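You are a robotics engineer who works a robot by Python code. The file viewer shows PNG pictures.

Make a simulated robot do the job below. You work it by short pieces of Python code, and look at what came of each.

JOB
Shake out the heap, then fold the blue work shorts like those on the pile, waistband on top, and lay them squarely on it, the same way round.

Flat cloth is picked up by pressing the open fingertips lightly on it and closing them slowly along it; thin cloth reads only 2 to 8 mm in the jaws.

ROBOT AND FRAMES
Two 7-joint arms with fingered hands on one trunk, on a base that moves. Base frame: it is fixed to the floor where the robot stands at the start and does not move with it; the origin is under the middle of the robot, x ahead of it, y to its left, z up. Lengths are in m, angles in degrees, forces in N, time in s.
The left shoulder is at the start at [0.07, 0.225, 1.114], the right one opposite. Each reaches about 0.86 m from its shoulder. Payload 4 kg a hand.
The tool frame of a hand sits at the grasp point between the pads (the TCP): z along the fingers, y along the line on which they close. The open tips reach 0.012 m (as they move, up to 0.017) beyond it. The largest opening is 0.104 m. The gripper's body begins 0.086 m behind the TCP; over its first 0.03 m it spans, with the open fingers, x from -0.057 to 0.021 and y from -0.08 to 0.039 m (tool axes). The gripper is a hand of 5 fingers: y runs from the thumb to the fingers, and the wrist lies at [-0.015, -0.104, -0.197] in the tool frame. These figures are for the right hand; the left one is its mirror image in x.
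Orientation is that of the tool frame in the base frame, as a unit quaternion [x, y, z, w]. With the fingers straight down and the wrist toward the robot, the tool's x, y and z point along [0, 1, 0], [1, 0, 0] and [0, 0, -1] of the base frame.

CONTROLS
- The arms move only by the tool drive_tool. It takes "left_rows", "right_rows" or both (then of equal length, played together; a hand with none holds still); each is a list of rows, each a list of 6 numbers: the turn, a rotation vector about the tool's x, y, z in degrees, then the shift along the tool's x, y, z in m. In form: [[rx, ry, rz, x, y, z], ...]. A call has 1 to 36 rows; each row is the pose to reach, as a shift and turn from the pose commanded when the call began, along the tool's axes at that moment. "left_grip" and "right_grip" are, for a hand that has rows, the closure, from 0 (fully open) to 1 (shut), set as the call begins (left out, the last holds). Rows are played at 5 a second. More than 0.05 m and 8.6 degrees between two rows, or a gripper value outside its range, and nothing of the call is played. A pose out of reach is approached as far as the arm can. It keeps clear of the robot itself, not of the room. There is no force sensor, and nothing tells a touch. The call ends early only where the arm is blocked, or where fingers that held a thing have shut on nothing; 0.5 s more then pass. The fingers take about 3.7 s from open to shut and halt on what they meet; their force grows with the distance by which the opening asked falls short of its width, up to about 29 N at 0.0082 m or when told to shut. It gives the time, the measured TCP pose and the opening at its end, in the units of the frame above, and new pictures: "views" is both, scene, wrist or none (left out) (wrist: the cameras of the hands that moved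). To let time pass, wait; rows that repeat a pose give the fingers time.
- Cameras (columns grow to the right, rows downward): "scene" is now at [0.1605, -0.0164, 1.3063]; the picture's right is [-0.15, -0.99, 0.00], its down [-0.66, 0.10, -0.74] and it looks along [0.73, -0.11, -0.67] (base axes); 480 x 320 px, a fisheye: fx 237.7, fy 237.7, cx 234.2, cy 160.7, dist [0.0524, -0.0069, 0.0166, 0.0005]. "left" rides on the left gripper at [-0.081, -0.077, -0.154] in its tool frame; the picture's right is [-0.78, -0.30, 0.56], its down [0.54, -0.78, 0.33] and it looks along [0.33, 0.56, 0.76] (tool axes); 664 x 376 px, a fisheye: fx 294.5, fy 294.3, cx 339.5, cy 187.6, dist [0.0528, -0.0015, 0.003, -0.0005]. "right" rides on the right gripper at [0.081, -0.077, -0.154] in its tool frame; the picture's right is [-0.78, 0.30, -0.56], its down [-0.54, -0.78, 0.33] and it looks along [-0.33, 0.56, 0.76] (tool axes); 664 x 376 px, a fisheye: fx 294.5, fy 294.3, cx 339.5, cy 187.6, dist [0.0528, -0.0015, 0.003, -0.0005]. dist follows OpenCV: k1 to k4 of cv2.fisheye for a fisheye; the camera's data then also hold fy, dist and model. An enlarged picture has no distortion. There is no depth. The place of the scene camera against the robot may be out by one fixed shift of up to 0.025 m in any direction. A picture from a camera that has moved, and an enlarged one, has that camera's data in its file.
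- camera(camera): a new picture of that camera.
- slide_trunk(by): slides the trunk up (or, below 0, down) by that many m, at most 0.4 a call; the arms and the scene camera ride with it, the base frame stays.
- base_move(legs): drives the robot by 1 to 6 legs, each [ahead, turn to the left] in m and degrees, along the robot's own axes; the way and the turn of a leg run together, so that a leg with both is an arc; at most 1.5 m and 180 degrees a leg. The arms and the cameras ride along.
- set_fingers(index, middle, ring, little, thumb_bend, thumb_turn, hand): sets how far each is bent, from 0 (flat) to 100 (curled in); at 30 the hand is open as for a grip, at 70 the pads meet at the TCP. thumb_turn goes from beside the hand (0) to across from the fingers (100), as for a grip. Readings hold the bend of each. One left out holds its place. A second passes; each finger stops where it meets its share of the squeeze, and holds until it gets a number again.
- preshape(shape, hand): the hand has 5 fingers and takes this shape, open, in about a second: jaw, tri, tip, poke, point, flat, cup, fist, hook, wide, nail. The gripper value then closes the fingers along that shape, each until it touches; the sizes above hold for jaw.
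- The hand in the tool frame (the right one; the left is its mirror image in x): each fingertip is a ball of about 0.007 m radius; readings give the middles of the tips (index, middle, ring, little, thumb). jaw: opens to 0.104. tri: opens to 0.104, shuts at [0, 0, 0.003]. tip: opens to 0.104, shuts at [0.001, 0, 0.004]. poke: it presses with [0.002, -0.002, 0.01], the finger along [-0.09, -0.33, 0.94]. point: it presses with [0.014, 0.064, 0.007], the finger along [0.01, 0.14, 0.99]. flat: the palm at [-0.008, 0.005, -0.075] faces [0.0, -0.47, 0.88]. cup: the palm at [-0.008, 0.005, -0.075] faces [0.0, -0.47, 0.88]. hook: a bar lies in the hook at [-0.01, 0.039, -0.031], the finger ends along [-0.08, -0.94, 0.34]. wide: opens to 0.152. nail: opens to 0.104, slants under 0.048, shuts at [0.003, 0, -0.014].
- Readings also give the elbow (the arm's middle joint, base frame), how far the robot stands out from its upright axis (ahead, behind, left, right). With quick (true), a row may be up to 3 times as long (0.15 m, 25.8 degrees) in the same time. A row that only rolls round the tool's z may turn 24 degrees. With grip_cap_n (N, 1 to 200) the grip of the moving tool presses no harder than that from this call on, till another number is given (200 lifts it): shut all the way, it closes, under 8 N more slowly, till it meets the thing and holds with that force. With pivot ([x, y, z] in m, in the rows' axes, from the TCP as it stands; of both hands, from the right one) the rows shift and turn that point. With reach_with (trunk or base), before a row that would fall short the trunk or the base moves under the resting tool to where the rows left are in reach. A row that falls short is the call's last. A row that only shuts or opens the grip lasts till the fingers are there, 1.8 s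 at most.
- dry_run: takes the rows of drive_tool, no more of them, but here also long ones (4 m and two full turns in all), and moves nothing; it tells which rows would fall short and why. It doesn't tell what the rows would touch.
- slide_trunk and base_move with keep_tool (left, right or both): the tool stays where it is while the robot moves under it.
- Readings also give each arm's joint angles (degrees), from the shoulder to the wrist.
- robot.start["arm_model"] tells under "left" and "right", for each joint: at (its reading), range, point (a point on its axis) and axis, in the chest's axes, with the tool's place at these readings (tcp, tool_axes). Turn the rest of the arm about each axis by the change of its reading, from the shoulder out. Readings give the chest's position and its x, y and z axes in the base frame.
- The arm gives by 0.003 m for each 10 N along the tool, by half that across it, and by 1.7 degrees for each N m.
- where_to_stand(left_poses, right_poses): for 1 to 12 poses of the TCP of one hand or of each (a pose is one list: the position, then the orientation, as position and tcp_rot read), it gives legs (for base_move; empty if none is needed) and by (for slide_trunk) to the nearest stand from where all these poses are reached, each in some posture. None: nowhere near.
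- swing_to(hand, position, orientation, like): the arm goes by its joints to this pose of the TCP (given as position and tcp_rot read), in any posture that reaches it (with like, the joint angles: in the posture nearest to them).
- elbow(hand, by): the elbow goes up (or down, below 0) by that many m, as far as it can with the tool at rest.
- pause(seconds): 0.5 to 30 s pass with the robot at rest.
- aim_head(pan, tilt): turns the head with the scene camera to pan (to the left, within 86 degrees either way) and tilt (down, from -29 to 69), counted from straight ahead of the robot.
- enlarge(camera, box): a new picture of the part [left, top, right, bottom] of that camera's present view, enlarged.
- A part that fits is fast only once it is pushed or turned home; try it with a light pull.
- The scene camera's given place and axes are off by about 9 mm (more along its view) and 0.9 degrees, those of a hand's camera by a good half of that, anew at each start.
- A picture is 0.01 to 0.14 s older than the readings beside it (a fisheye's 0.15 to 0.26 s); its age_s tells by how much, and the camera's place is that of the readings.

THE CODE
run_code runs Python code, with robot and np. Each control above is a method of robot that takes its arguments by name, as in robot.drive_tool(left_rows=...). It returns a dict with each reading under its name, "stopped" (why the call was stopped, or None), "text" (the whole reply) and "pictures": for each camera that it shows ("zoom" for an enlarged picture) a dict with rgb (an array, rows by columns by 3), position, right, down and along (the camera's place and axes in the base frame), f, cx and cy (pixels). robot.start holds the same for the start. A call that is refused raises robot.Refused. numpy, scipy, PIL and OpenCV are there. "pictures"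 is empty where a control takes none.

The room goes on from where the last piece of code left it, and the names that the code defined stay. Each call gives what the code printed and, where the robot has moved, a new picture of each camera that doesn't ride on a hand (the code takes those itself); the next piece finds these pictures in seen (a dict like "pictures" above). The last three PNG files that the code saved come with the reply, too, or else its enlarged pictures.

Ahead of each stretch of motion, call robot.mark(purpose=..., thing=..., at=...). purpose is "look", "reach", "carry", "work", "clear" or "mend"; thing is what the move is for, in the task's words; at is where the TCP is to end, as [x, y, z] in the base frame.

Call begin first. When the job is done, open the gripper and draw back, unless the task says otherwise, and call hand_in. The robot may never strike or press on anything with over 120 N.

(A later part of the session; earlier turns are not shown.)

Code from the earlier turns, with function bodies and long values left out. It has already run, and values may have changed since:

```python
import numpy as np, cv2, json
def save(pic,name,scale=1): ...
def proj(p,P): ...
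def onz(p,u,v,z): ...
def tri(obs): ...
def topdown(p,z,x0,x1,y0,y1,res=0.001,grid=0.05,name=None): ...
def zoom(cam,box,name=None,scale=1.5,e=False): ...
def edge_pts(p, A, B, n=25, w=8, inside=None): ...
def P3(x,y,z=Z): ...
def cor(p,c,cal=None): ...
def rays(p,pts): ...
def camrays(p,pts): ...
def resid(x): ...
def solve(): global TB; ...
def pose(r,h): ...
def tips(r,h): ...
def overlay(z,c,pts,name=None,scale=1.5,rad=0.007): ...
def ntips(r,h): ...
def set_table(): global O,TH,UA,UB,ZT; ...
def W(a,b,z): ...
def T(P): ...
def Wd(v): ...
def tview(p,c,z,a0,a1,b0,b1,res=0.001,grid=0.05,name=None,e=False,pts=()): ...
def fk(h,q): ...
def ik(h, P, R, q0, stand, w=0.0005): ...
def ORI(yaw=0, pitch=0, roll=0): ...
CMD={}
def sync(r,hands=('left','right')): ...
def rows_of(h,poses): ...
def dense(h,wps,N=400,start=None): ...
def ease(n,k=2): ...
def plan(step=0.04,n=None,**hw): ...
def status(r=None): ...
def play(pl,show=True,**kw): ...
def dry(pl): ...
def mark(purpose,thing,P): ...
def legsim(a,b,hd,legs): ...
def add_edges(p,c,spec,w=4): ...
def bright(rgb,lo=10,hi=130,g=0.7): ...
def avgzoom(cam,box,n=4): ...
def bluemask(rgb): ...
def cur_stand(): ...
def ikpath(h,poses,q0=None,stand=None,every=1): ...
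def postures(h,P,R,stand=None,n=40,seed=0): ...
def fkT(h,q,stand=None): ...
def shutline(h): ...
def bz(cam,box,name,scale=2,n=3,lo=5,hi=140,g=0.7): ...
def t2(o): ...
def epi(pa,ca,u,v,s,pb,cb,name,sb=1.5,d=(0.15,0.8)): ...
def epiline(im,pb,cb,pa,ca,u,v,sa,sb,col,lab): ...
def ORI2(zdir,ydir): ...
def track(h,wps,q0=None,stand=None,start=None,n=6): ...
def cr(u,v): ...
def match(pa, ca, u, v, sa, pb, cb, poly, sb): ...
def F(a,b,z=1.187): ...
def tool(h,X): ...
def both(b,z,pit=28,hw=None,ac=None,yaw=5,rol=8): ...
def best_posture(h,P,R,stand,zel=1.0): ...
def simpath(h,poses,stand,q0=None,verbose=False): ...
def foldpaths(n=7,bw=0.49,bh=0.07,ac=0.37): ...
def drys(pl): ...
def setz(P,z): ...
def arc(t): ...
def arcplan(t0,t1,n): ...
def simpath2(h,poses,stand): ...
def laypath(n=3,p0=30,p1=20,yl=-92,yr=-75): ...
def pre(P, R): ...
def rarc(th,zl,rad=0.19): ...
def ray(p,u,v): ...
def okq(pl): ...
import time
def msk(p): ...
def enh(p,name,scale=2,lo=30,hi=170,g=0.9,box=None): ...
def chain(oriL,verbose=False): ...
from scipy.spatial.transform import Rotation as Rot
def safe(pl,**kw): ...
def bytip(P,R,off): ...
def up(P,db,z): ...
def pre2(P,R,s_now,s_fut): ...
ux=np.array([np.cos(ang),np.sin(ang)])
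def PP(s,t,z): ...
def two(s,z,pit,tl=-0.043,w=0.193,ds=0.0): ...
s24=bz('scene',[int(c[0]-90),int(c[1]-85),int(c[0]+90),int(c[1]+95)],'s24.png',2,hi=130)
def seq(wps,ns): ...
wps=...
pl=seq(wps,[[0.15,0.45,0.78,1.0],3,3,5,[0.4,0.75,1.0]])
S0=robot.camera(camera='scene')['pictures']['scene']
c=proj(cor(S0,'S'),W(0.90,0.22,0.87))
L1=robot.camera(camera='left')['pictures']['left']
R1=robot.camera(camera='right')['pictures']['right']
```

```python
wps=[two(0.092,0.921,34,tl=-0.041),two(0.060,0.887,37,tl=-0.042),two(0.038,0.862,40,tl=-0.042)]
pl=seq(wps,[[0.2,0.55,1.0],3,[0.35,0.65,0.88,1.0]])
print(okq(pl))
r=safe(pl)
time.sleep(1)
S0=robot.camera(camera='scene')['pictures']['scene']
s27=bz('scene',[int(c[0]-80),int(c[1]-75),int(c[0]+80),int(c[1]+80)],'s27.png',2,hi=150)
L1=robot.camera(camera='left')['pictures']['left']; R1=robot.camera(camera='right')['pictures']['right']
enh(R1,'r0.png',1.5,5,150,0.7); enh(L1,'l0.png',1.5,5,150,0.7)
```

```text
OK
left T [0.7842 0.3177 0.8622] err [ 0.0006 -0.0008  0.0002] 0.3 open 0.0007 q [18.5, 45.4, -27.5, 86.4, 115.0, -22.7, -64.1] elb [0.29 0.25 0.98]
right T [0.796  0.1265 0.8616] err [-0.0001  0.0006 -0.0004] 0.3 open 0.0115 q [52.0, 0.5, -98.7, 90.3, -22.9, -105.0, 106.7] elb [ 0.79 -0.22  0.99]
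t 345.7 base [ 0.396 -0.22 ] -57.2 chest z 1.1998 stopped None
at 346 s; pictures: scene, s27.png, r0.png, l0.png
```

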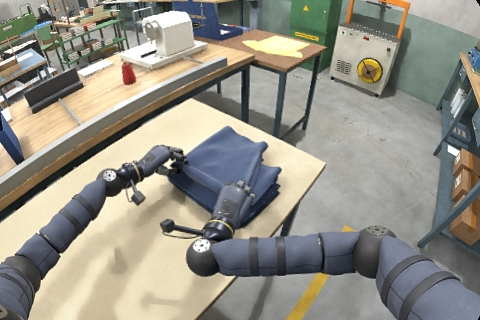

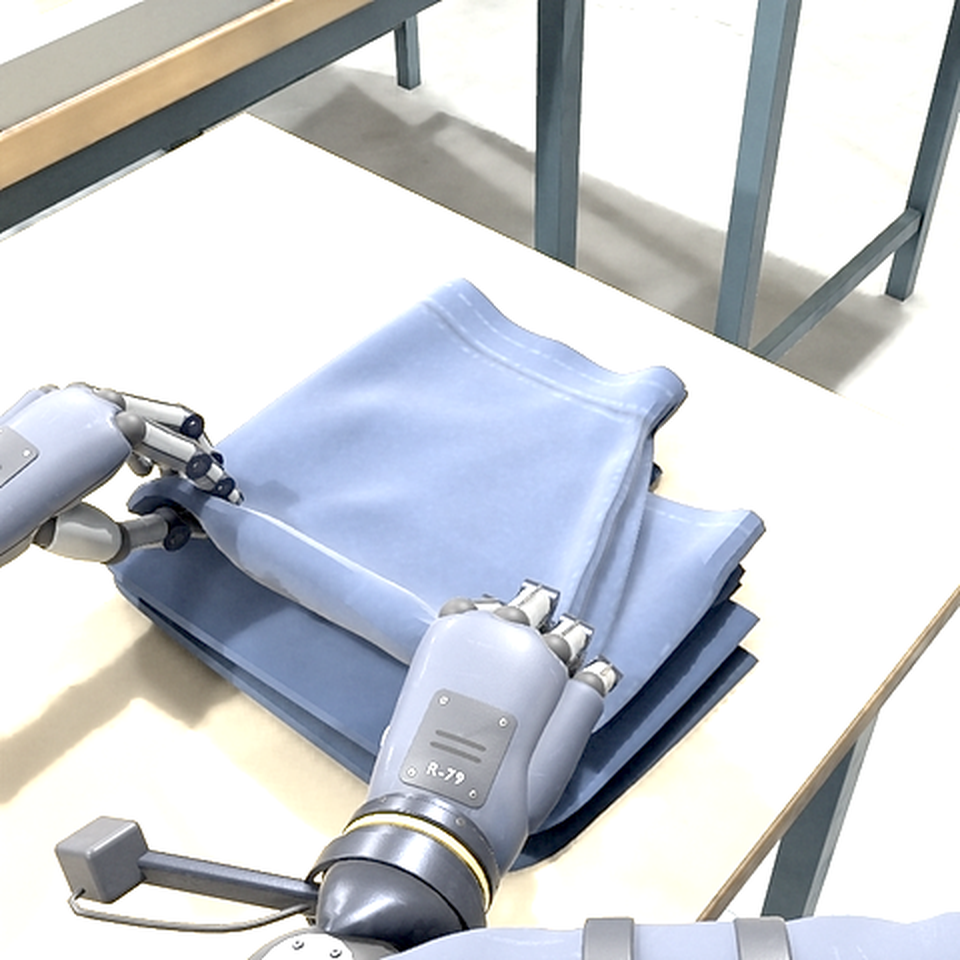

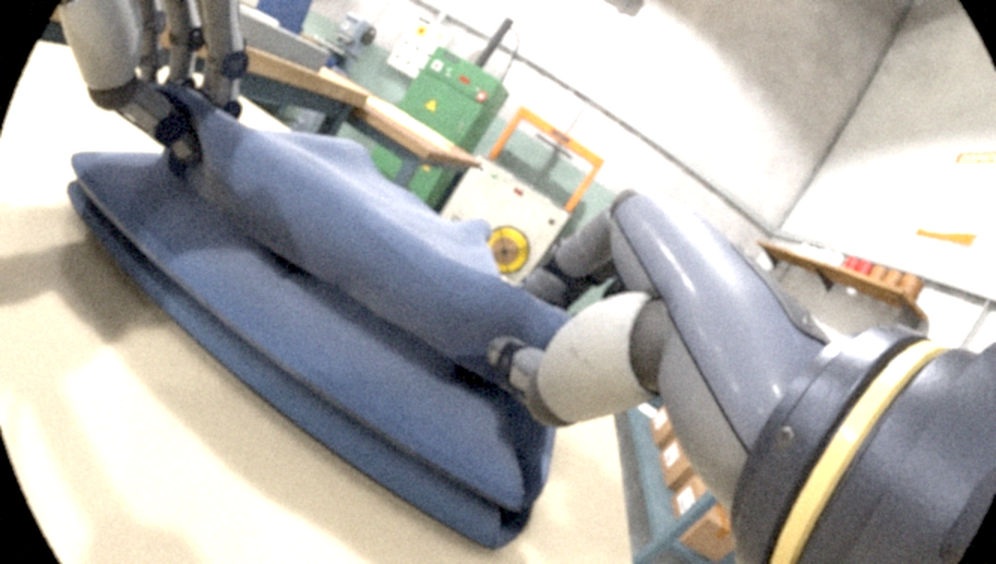

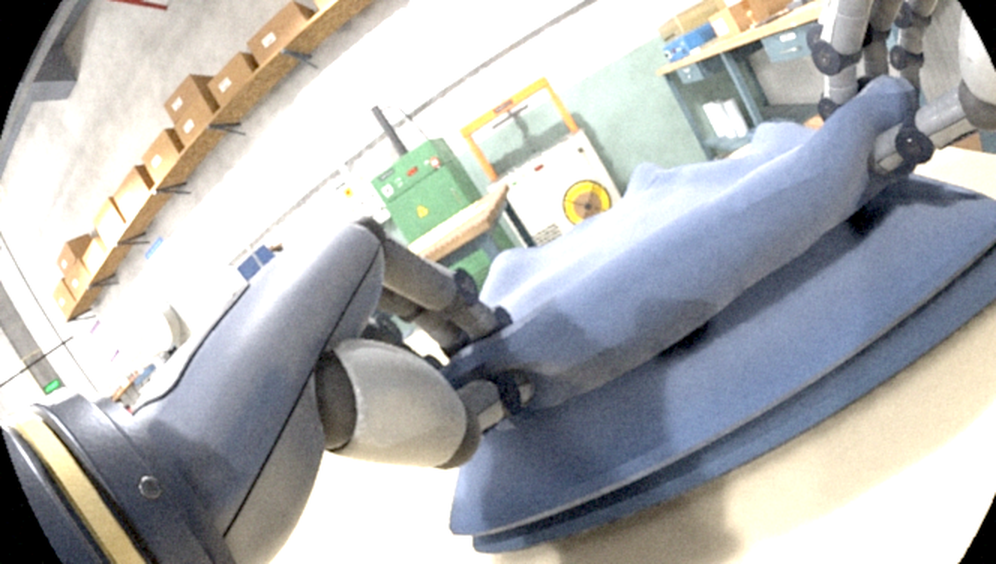

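```python
print('waist far'); t2([(s27,'S',463,278,2),(R1,'R',360,145,1.5),(L1,'L',500,255,1.5)])
print('waist near'); t2([(s27,'S',668,366,2),(R1,'R',483,222,1.5),(L1,'L',648,167,1.5)])
print('hem'); t2([(s27,'S',752,511,2),(L1,'L',775,124,1.5)])
tview(s27,'S',0.85,0.65,1.15,0.0,0.45,res=0.0005,name='tv.png',pts=[W(0.743,0.358,0.85),W(1.006,0.377,0.85),W(1.016,0.188,0.85),W(0.757,0.087,0.85),W(0.951,0.085,0.85)])
```

```text
waist far
[1.03  0.349 0.859] [0.0004, 0.002, 0.0019]
waist near
[1.033 0.194 0.863] [0.0035, 0.0046, 0.0055]
hem
[0.967 0.092 0.859] [0.0052, 0.0052]
Traceback (most recent call last):
  File "code147", line 5, in <module>
    tview(s27,'S',0.85,0.65,1.15,0.0,0.45,res=0.0005,name='tv.png',pts=[W(0.743,0.358,0.85),W(1.006,0.377,0.85),W(1.016,0.188,0.85),W(0.757,0.087,0.85),W(0.951,0.085,0.85)])
    ~~~~~^^^^^^^^^^^^^^^^^^^^^^^^^^^^^^^^^^^^^^^^^^^^^^^^^^^^^^^^^^^^^^^^^^^^^^^^^^^^^^^^^^^^^^^^^^^^^^^^^^^^^^^^^^^^^^^^^^^^^^^^^^^^^^^^^^^^^^^^^^^^^^^^^^^^^^^^^^^^^^^^^^^^
  File "code11", line 34, in tview
    for a,b in pts: cv2.circle(im,(int((a-a0)/res),int((b1-b)/res)),4,(0,255,0),1)
        ^^^
ValueError: too many values to unpack (expected 2)
at 346 s; pictures: none, as the robot has not moved
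```

```python
PC=[(0.743,0.358),(1.006,0.377),(1.016,0.188),(0.757,0.087),(0.951,0.085),(0.947,0.162)]
tview(s27,'S',0.85,0.65,1.15,0.0,0.45,res=0.0005,name='tv.png',pts=PC)
c2=proj(cor(R1,'R'),W(0.78,0.25,0.85)); print(c2)
r28=bz('right',[30,40,330,300],'r28.png',1.5,hi=150)
s28=bz('scene',[225,120,295,200],'s28.png',2,hi=170)
```

```text
[176.86216441 148.61877681]
at 346 s; pictures: tv.png, r28.png, s28.png
```

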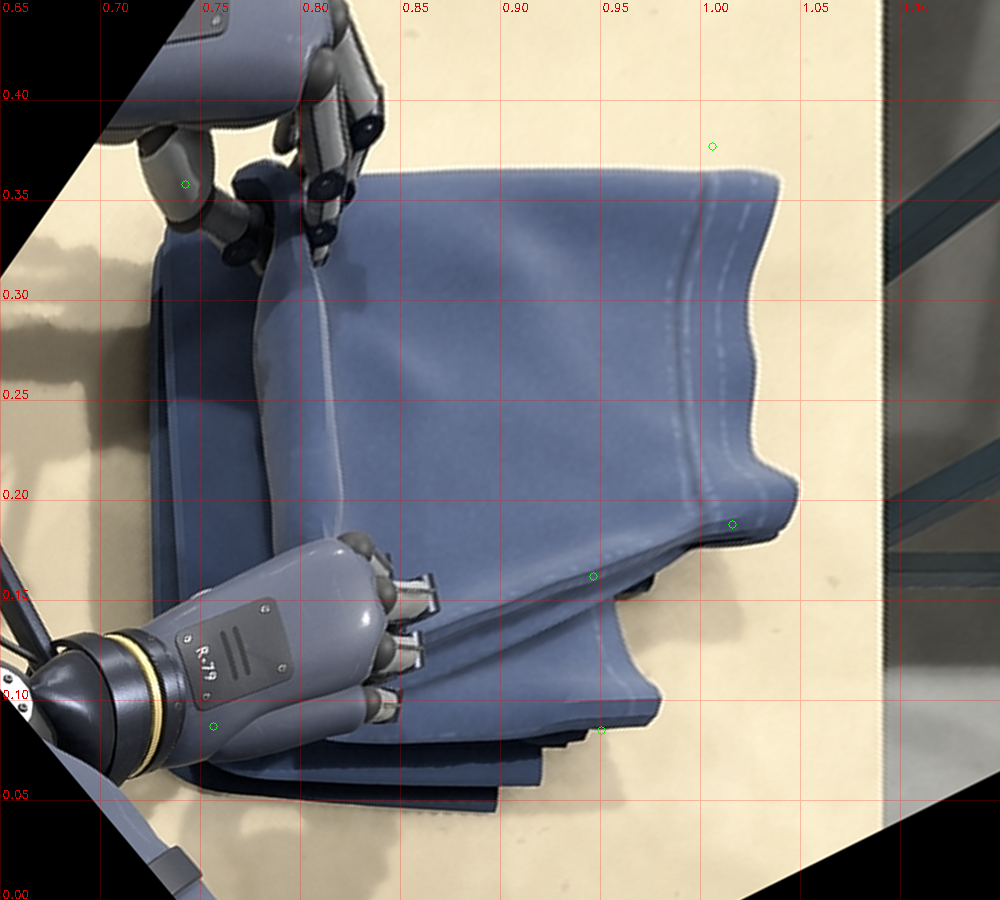

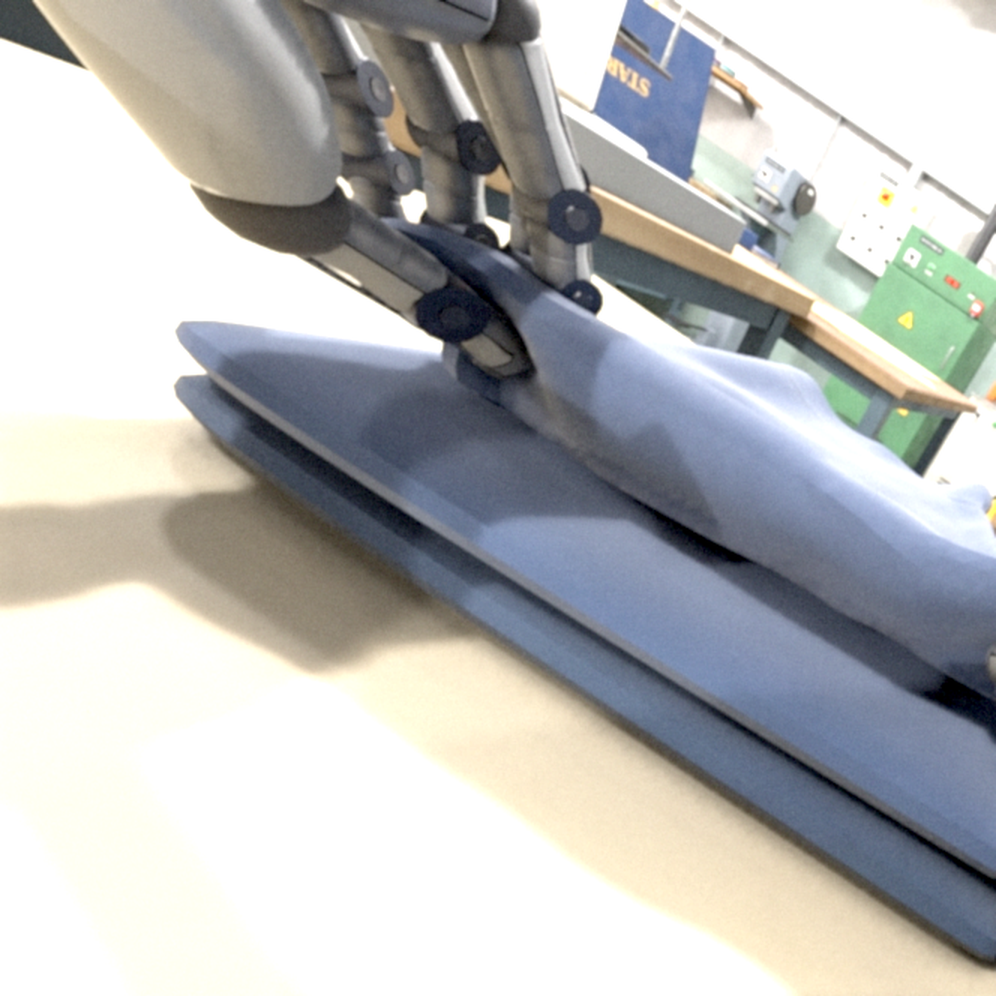

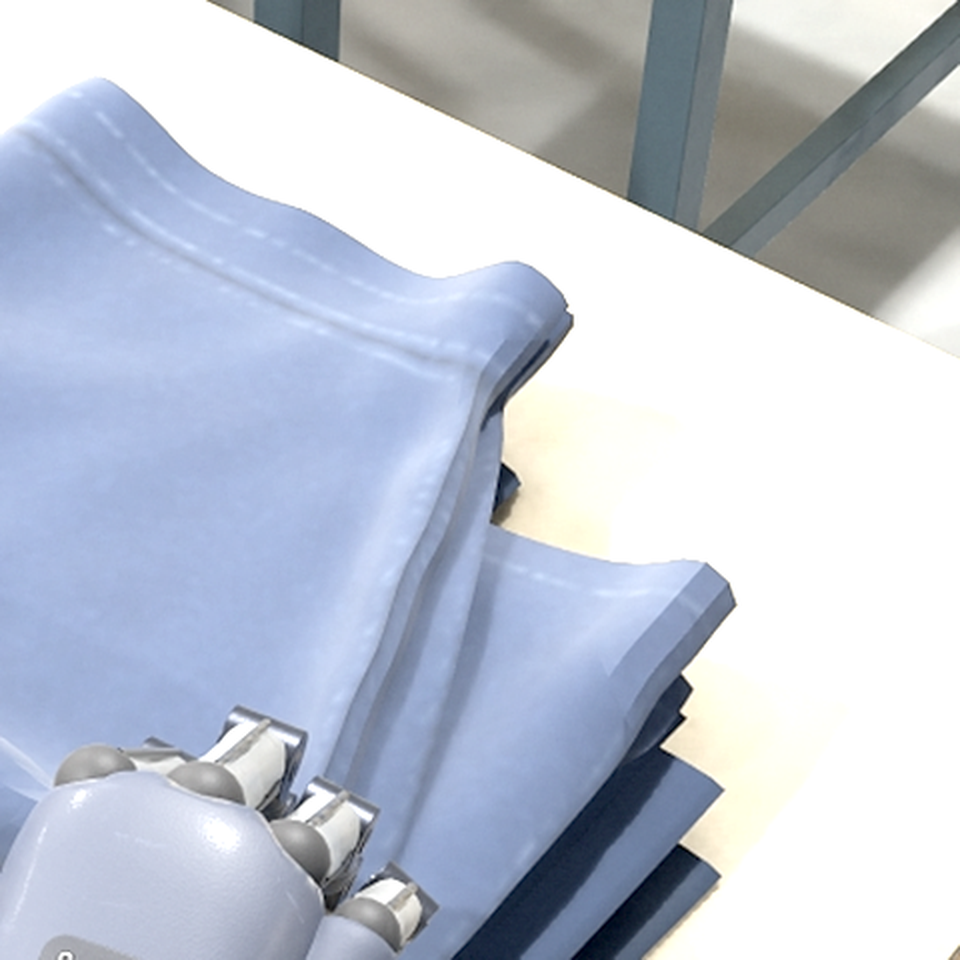

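```python
w1=two(0.020,0.862,40,tl=-0.038,ds=0.006)
def off(w,dy=0,da=0,dz=0):
    return tuple((p+rr.apply([0,dy,0])+Wd([da*ux[0],da*ux[1],0])+np.array([0,0,dz]),rr) for p,rr in w)
w2=off(w1,dy=0.011)
w3=off(w1,dy=0.011,da=-0.05,dz=0.018)
w4=tuple((p,rr) for p,rr in two(-0.075,0.95,28,tl=-0.038,ds=0.006))
print([T(p).round(3) for w in (w1,w2,w3,w4) for p,_ in w])
print(okq(seq([w1,w2,w3,w4],[4,4,4,6])))
pl=seq([w1],[[0.15,0.45,0.78,1.0]])
r=safe(pl)
s29=zoom('scene',[int(c[0]-80),int(c[1]-75),int(c[0]+80),int(c[1]+80)])
tview(s29,'S',0.85,0.65,1.15,0.0,0.45,res=0.0005,name='tv.png',pts=PC)
```

```text
[array([0.765, 0.321, 0.862]), array([0.784, 0.129, 0.862]), array([0.774, 0.322, 0.869]), array([0.792, 0.131, 0.869]), array([0.724, 0.318, 0.887]), array([0.742, 0.128, 0.887]), array([0.671, 0.315, 0.95 ]), array([0.689, 0.123, 0.95 ])]
OK
left T [0.7664 0.3205 0.8623] err [ 0.001  -0.0008  0.0003] 0.4 open 0.0007 q [15.1, 46.8, -24.5, 88.2, 116.6, -23.6, -65.5] elb [0.27 0.25 0.98]
right T [0.7837 0.1301 0.8619] err [-0.0002  0.001  -0.0001] 0.4 open 0.0115 q [51.2, -1.1, -98.8, 89.7, -23.4, -106.0, 106.4] elb [ 0.78 -0.21  0.99]
t 346.9 base [ 0.396 -0.22 ] -57.2 chest z 1.1998 stopped None
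at 347 s; pictures: scene, tv.png
```

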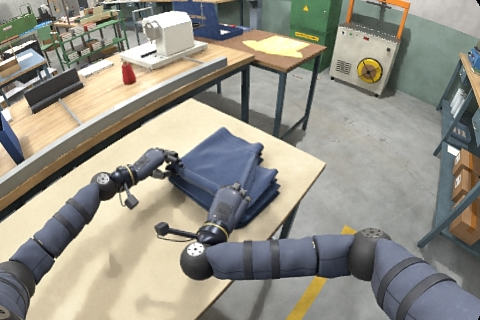

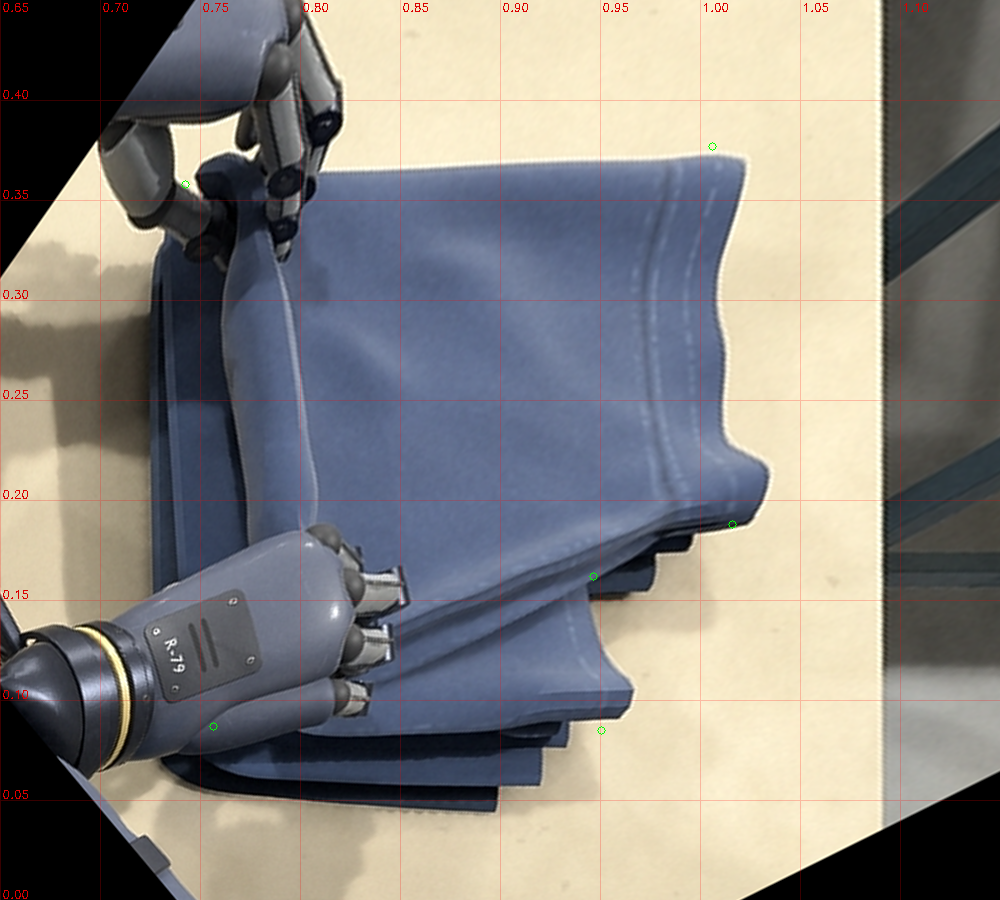

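```python
mark('clear','blue work shorts',w4[1][0])
pl=seq([w2],[[0.2,0.45,0.7,0.9,1.0,1.0]])
r=safe(pl,left_grip=0.55,right_grip=0.52)
for h in ('left','right'): print(np.array([T(x) for x in tips(r,h)]).round(4))
pl=seq([w3,w4],[[0.1,0.3,0.55,0.8,1.0],[0.25,0.5,0.75,0.92,1.0]])
r=safe(pl)
time.sleep(1.5)
s30=bz('scene',[int(c[0]-80),int(c[1]-75),int(c[0]+80),int(c[1]+80)],'s30.png',2,hi=170)
L1=robot.camera(camera='left')['pictures']['left']; R1=robot.camera(camera='right')['pictures']['right']
enh(R1,'r0.png',1.5,5,170,0.7); enh(L1,'l0.png',1.5,5,170,0.7)
```

```text
left T [0.7733 0.3208 0.8689] err [-0.0005 -0.0008 -0.0002] 0.3 open 0.0477 q [17.0, 47.1, -26.1, 88.2, 115.3, -23.0, -63.2] elb [0.28 0.25 0.98]
right T [0.7921 0.1321 0.869 ] err [ 0.0001  0.0008 -0.0001] 0.1 open 0.05 q [52.1, -0.5, -98.0, 90.0, -23.2, -105.4, 105.5] elb [ 0.78 -0.21  1.  ]
t 348.2 base [ 0.396 -0.22 ] -57.2 chest z 1.1998 stopped None
[[0.7991 0.3154 0.8869]
 [0.8004 0.3319 0.8843]
 [0.799  0.3498 0.8857]
 [0.7937 0.3651 0.8948]
 [0.7505 0.3191 0.8461]]
[[0.816  0.1453 0.8874]
 [0.8232 0.1292 0.8857]
 [0.8253 0.1126 0.8859]
 [0.8248 0.0947 0.8959]
 [0.7691 0.1268 0.8463]]
left T [0.671  0.3149 0.9504] err [ 0.0004 -0.0003  0.0004] 0.3 open 0.0477 q [14.3, 79.7, -30.6, 111.2, 111.5, -17.0, -33.7] elb [0.19 0.3  1.14]
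right T [0.6885 0.1231 0.9503] err [-0.0005  0.0001  0.0003] 0.2 open 0.05 q [89.5, -17.5, -112.5, 103.1, 37.3, -115.1, 138.4] elb [ 0.77 -0.1   1.19]
t 351.3 base [ 0.396 -0.22 ] -57.2 chest z 1.1995 stopped None
at 351 s; pictures: scene, s30.png, r0.png, l0.png
```

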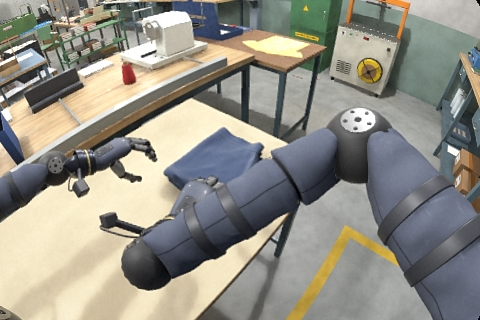

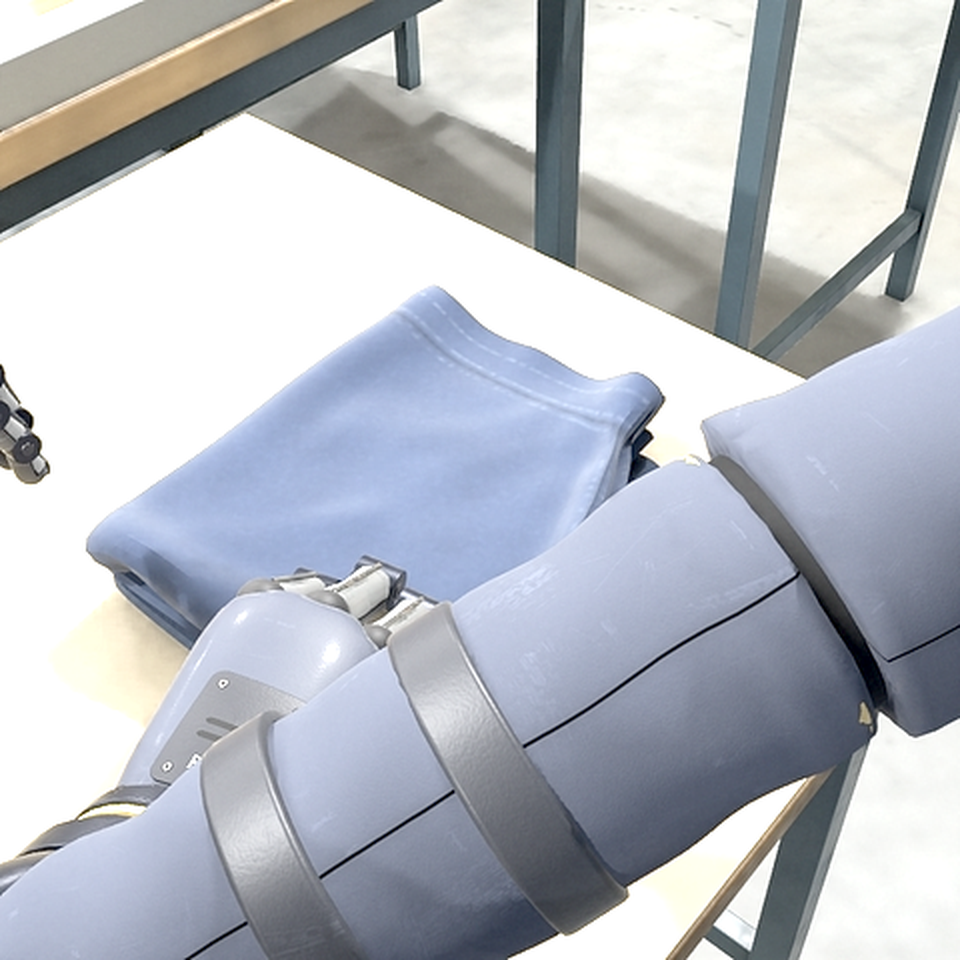

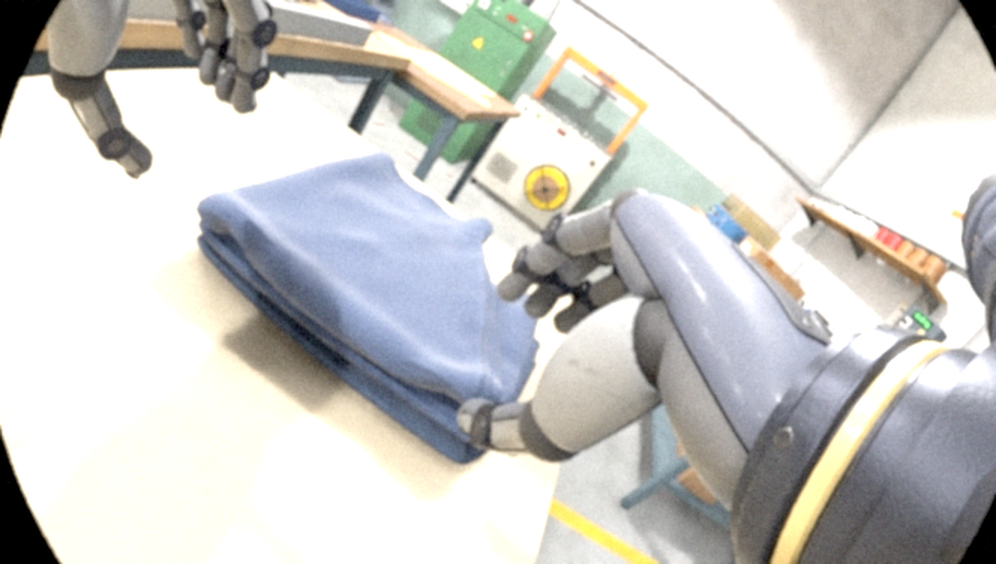

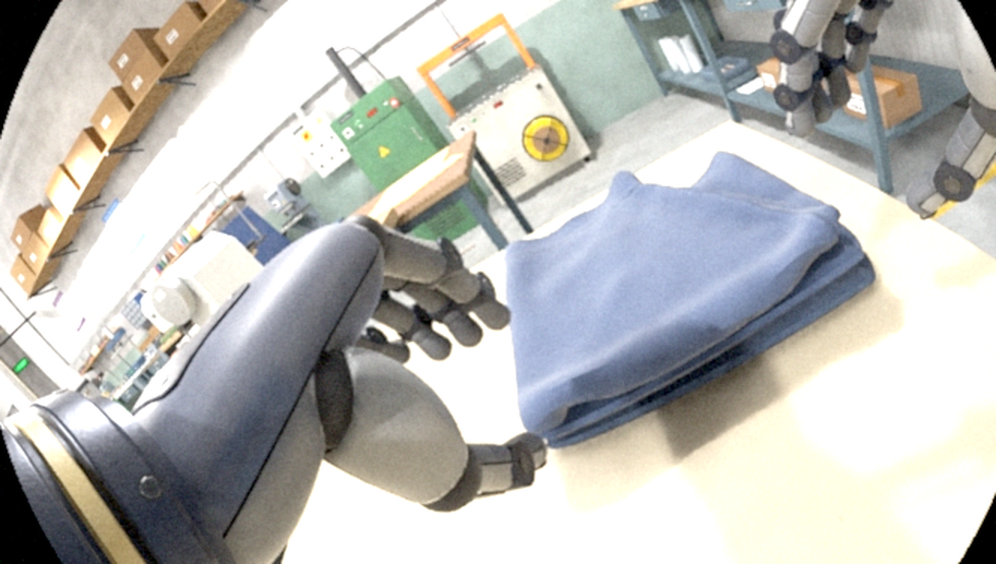

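```python
Lw=[(W(0.60,0.31,1.0),ORI(-80,24,-7)),(W(0.55,0.30,1.03),ORI(-70,22,-7))]
Rw=[(W(0.72,-0.05,1.01),ORI(-58,24,8)),(W(0.84,-0.22,1.03),ORI(-48,22,8))]
pl=plan(left=Lw,right=Rw,n=14)
print(okq(pl))
mark('clear','blue work shorts',Rw[-1][0])
r=safe(pl,left_grip=0.0,right_grip=0.0)
time.sleep(1)
s31=bz('scene',[int(c[0]-80),int(c[1]-60),int(c[0]+70),int(c[1]+85)],'s31.png',2,hi=170)
tview(s31,'S',0.85,0.65,1.15,0.0,0.45,res=0.0005,name='tv.png',pts=PC)
L1=robot.camera(camera='left')['pictures']['left']; R1=robot.camera(camera='right')['pictures']['right']
enh(R1,'r0.png',1.5,5,170,0.7)
```

```text
row 6: joint 4 at its end 
Traceback (most recent call last):
  File "code151", line 7, in <module>
    r=safe(pl,left_grip=0.0,right_grip=0.0)
  File "code127", line 4, in safe
    if o!='OK': raise RuntimeError('dry: '+o)
                ^^^^^^^^^^^^^^^^^^^^^^^^^^^^^
RuntimeError: dry: row 6: joint 4 at its end
at 351 s; pictures: scene
```

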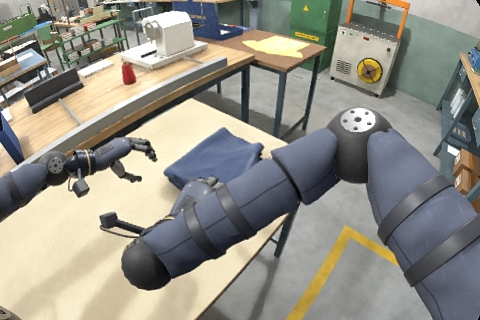

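```python
cands=[([(W(0.63,0.38,1.02),ORI(-65,22,-7))],[(W(0.80,-0.02,1.02),ORI(-50,22,8)),(W(0.92,-0.20,1.03),ORI(-45,20,8))]),
       ([(W(0.65,0.40,1.02),ORI(-65,20,-7))],[(W(0.80,0.0,1.02),ORI(-40,20,8)),(W(0.93,-0.18,1.03),ORI(-35,15,8))])]
for Lw,Rw in cands:
    pl=plan(left=Lw,right=Rw,n=14); o=okq(pl); print(o)
    if o=='OK': break
mark('clear','blue work shorts',Rw[-1][0])
r=safe(pl,left_grip=0.0,right_grip=0.0)
time.sleep(1)
s31=bz('scene',[int(c[0]-80),int(c[1]-60),int(c[0]+70),int(c[1]+85)],'s31.png',2,hi=170)
tview(s31,'S',0.85,0.65,1.15,0.0,0.45,res=0.0005,name='tv.png',pts=PC)
L1=robot.camera(camera='left')['pictures']['left']; R1=robot.camera(camera='right')['pictures']['right']
enh(L1,'l0.png',1.5,5,170,0.7)
```

```text
row 8: joint 4 at its end 
OK
left T [0.6497 0.399  1.0198] err [-0.0003 -0.001  -0.0002] 0.2 open 0.0969 q [28.1, 86.6, -32.1, 112.8, 69.0, -31.5, 27.7] elb [0.18 0.3  1.18]
right T [ 0.9301 -0.1795  1.0301] err [0.0001 0.0005 0.0001] 0.2 open 0.0984 q [116.5, 86.3, -119.7, 130.7, 70.4, -36.1, 33.5] elb [ 0.79 -0.62  1.21]
t 354.5 base [ 0.396 -0.22 ] -57.2 chest z 1.2001 stopped None
at 357 s; pictures: scene, s31.png, tv.png, l0.png
```

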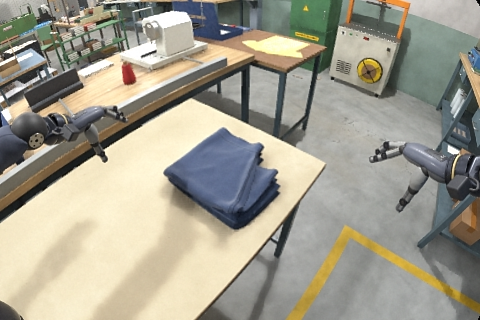

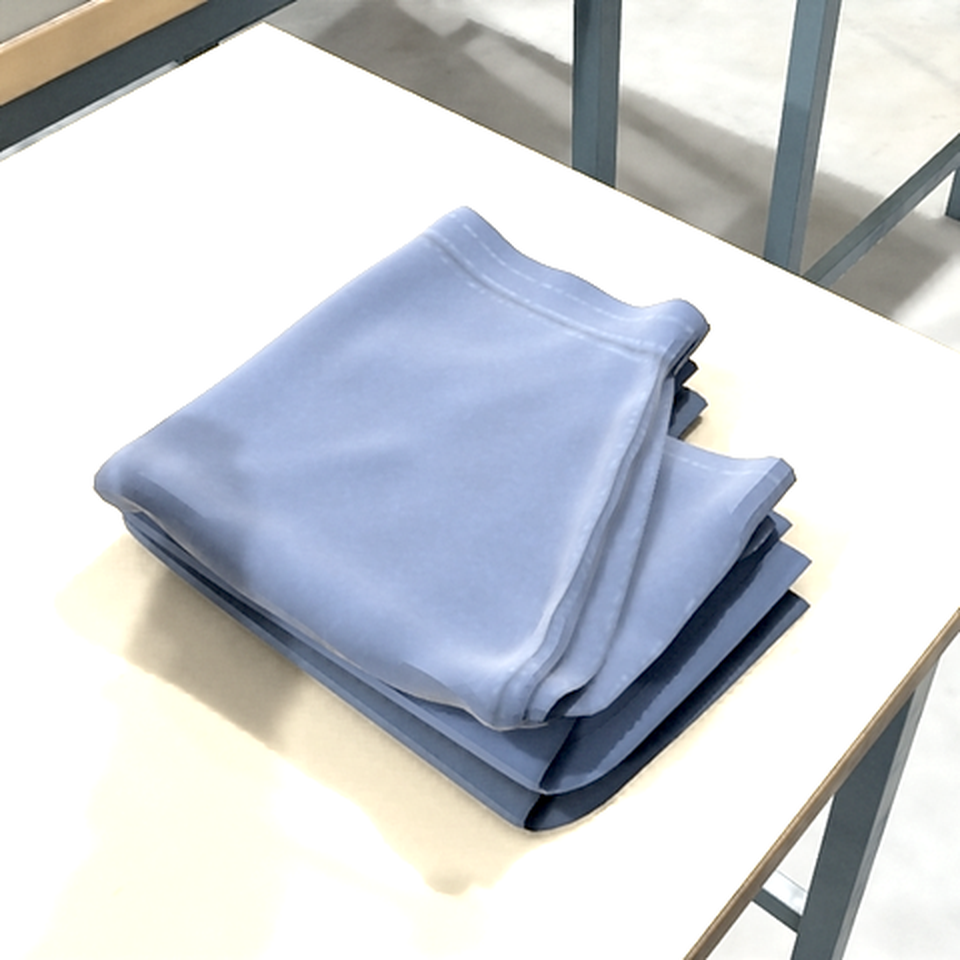

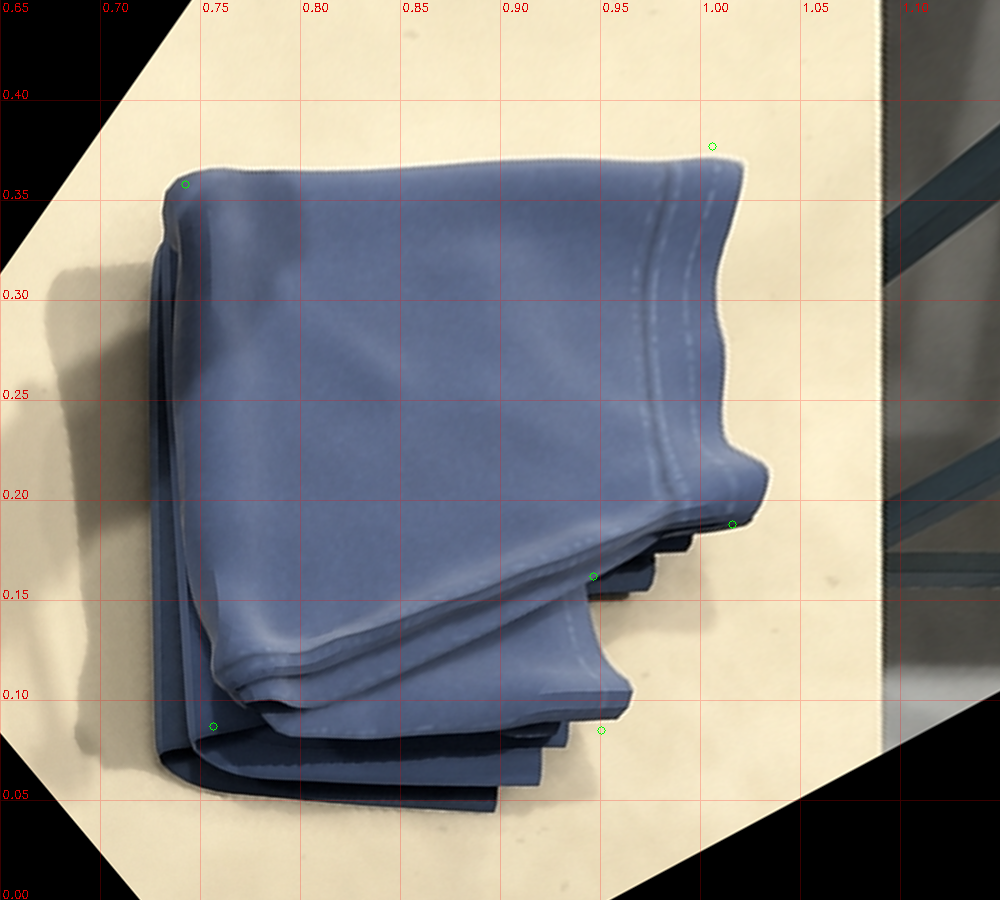

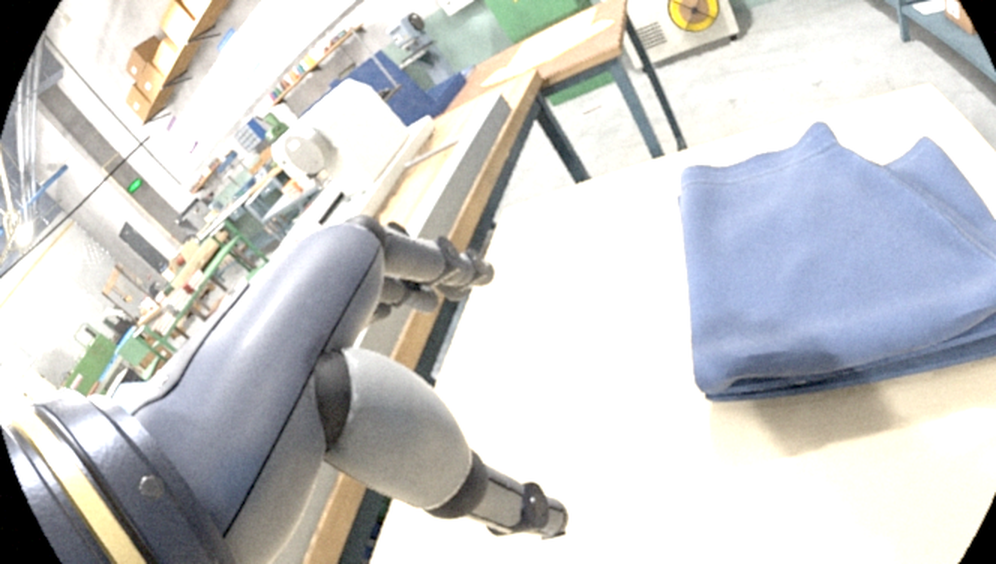

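```python
s32=bz('scene',[230,135,295,200],'s32.png',2,hi=150)
c3=proj(cor(L1,'L'),W(0.86,0.23,0.85)); print(c3)
l32=bz('left',[440,70,664,290],'l32.png',1.5,hi=170)
c4=proj(cor(R1,'R'),W(0.86,0.15,0.84)); print(c4)
enh(R1,'r0.png',1.5,5,170,0.7)
print('waist far'); t2([(s31,'S',465,207,2),(L1,'L',686,168,1.5)])
print('waist near'); t2([(s31,'S',688,299,2),(L1,'L',820,123,1.5)])
print('hem'); t2([(s31,'S',782,459,2),(L1,'L',924,138,1.5)])
print('fold far'); t2([(s31,'S',95,484,2),(L1,'L',700,388,1.5)])
```

```text
[554.91972102 158.04708372]
[174.46365033 110.34502753]
waist far
[1.011 0.358 0.86 ] [0.0004, 0.0004]
waist near
[1.014 0.198 0.869] [0.0018, 0.0018]
hem
[0.96  0.101 0.856] [0.0007, 0.0007]
fold far
[0.735 0.356 0.85 ] [0.0001, 0.0001]
at 359 s; pictures: s32.png, l32.png, r0.png
```

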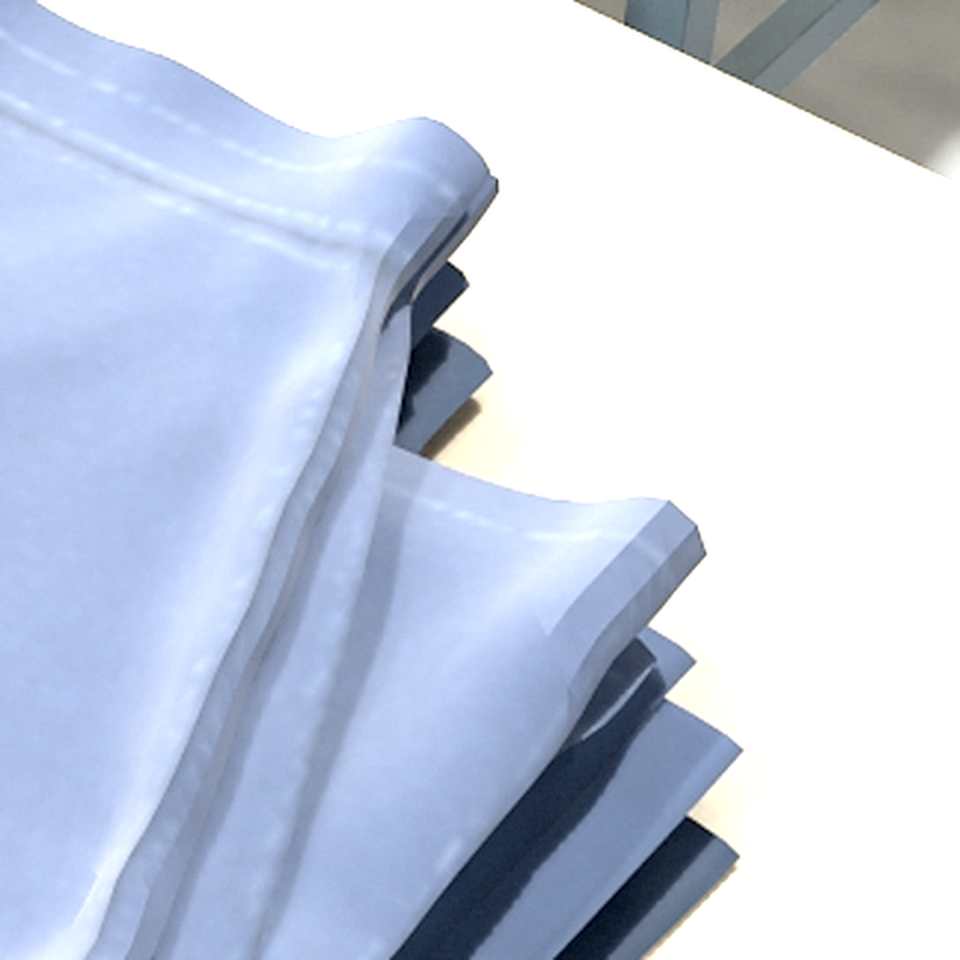

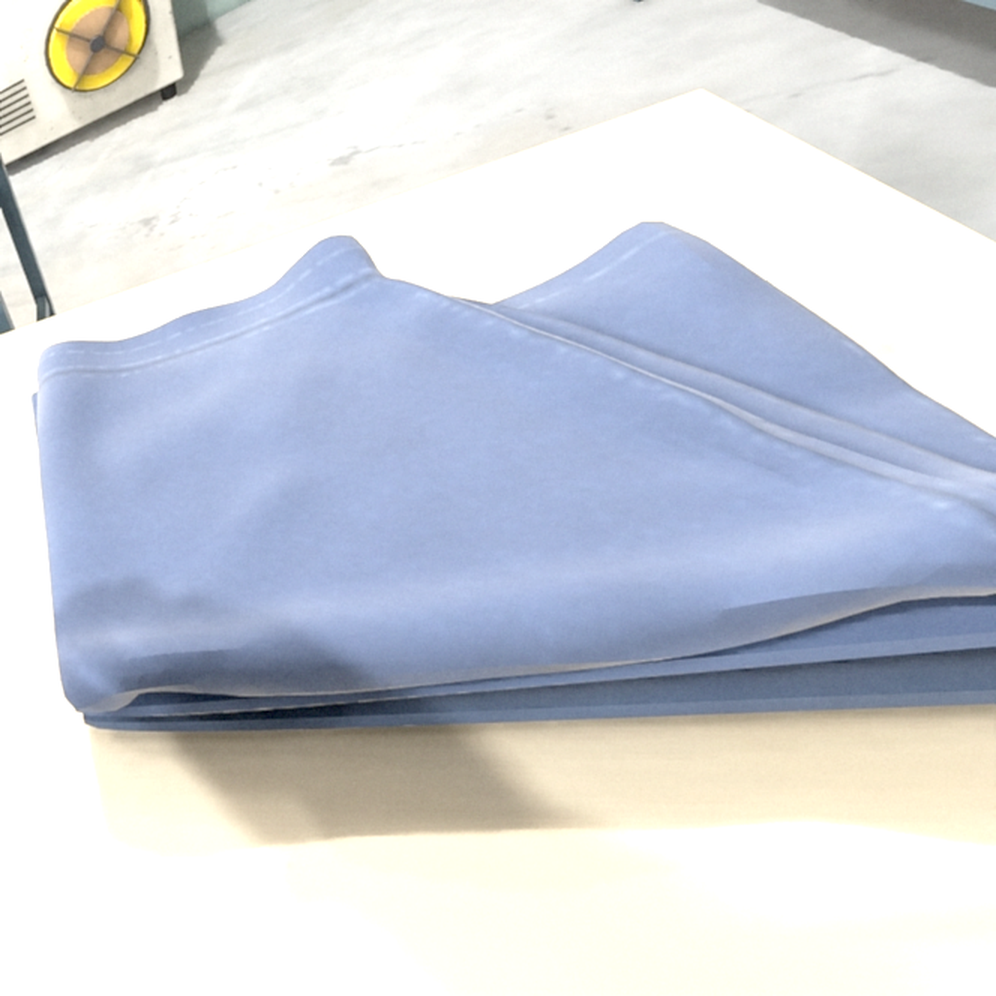

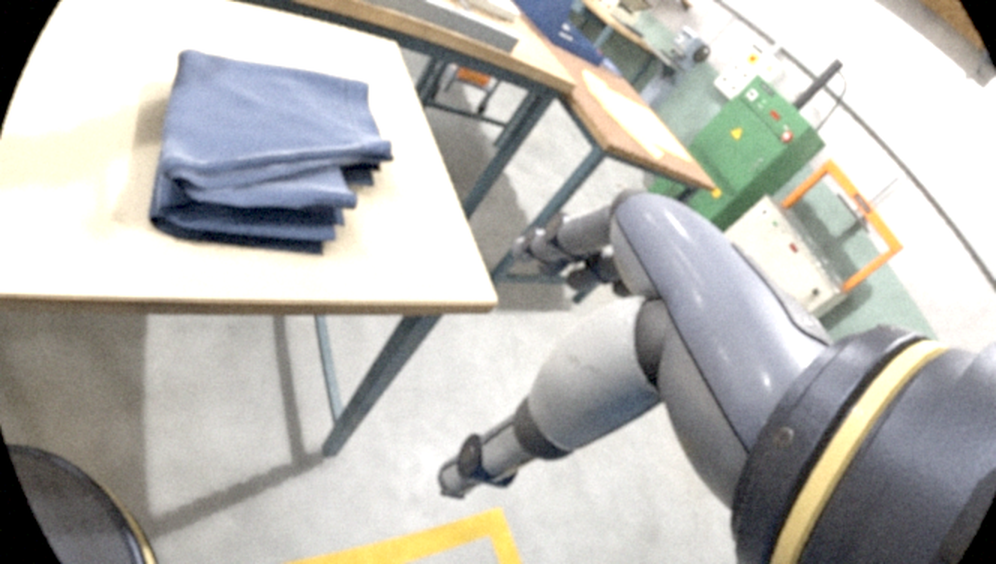

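```python
r33=bz('right',[90,25,275,180],'r33.png',1.5,hi=150)
```

```text
at 361 s; pictures: r33.png
```

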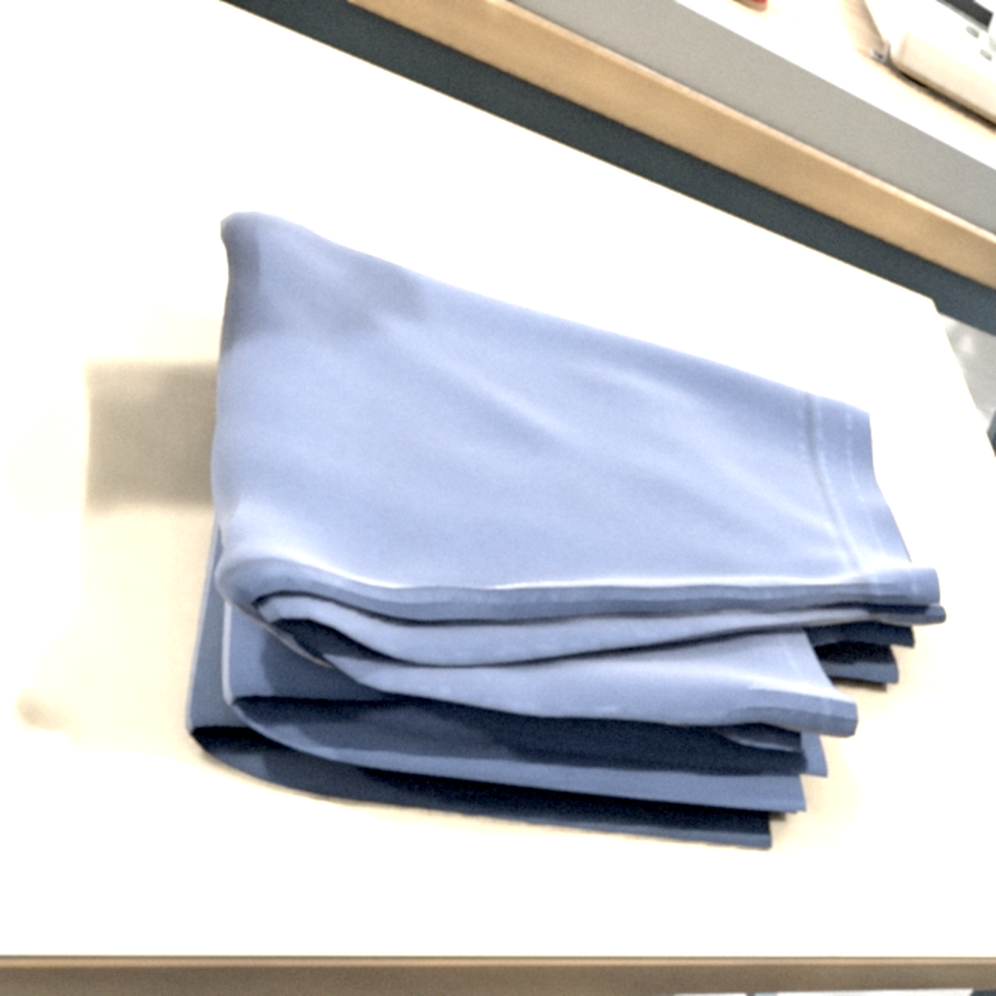

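Request:
hand_in()

```text
Handed in.
```

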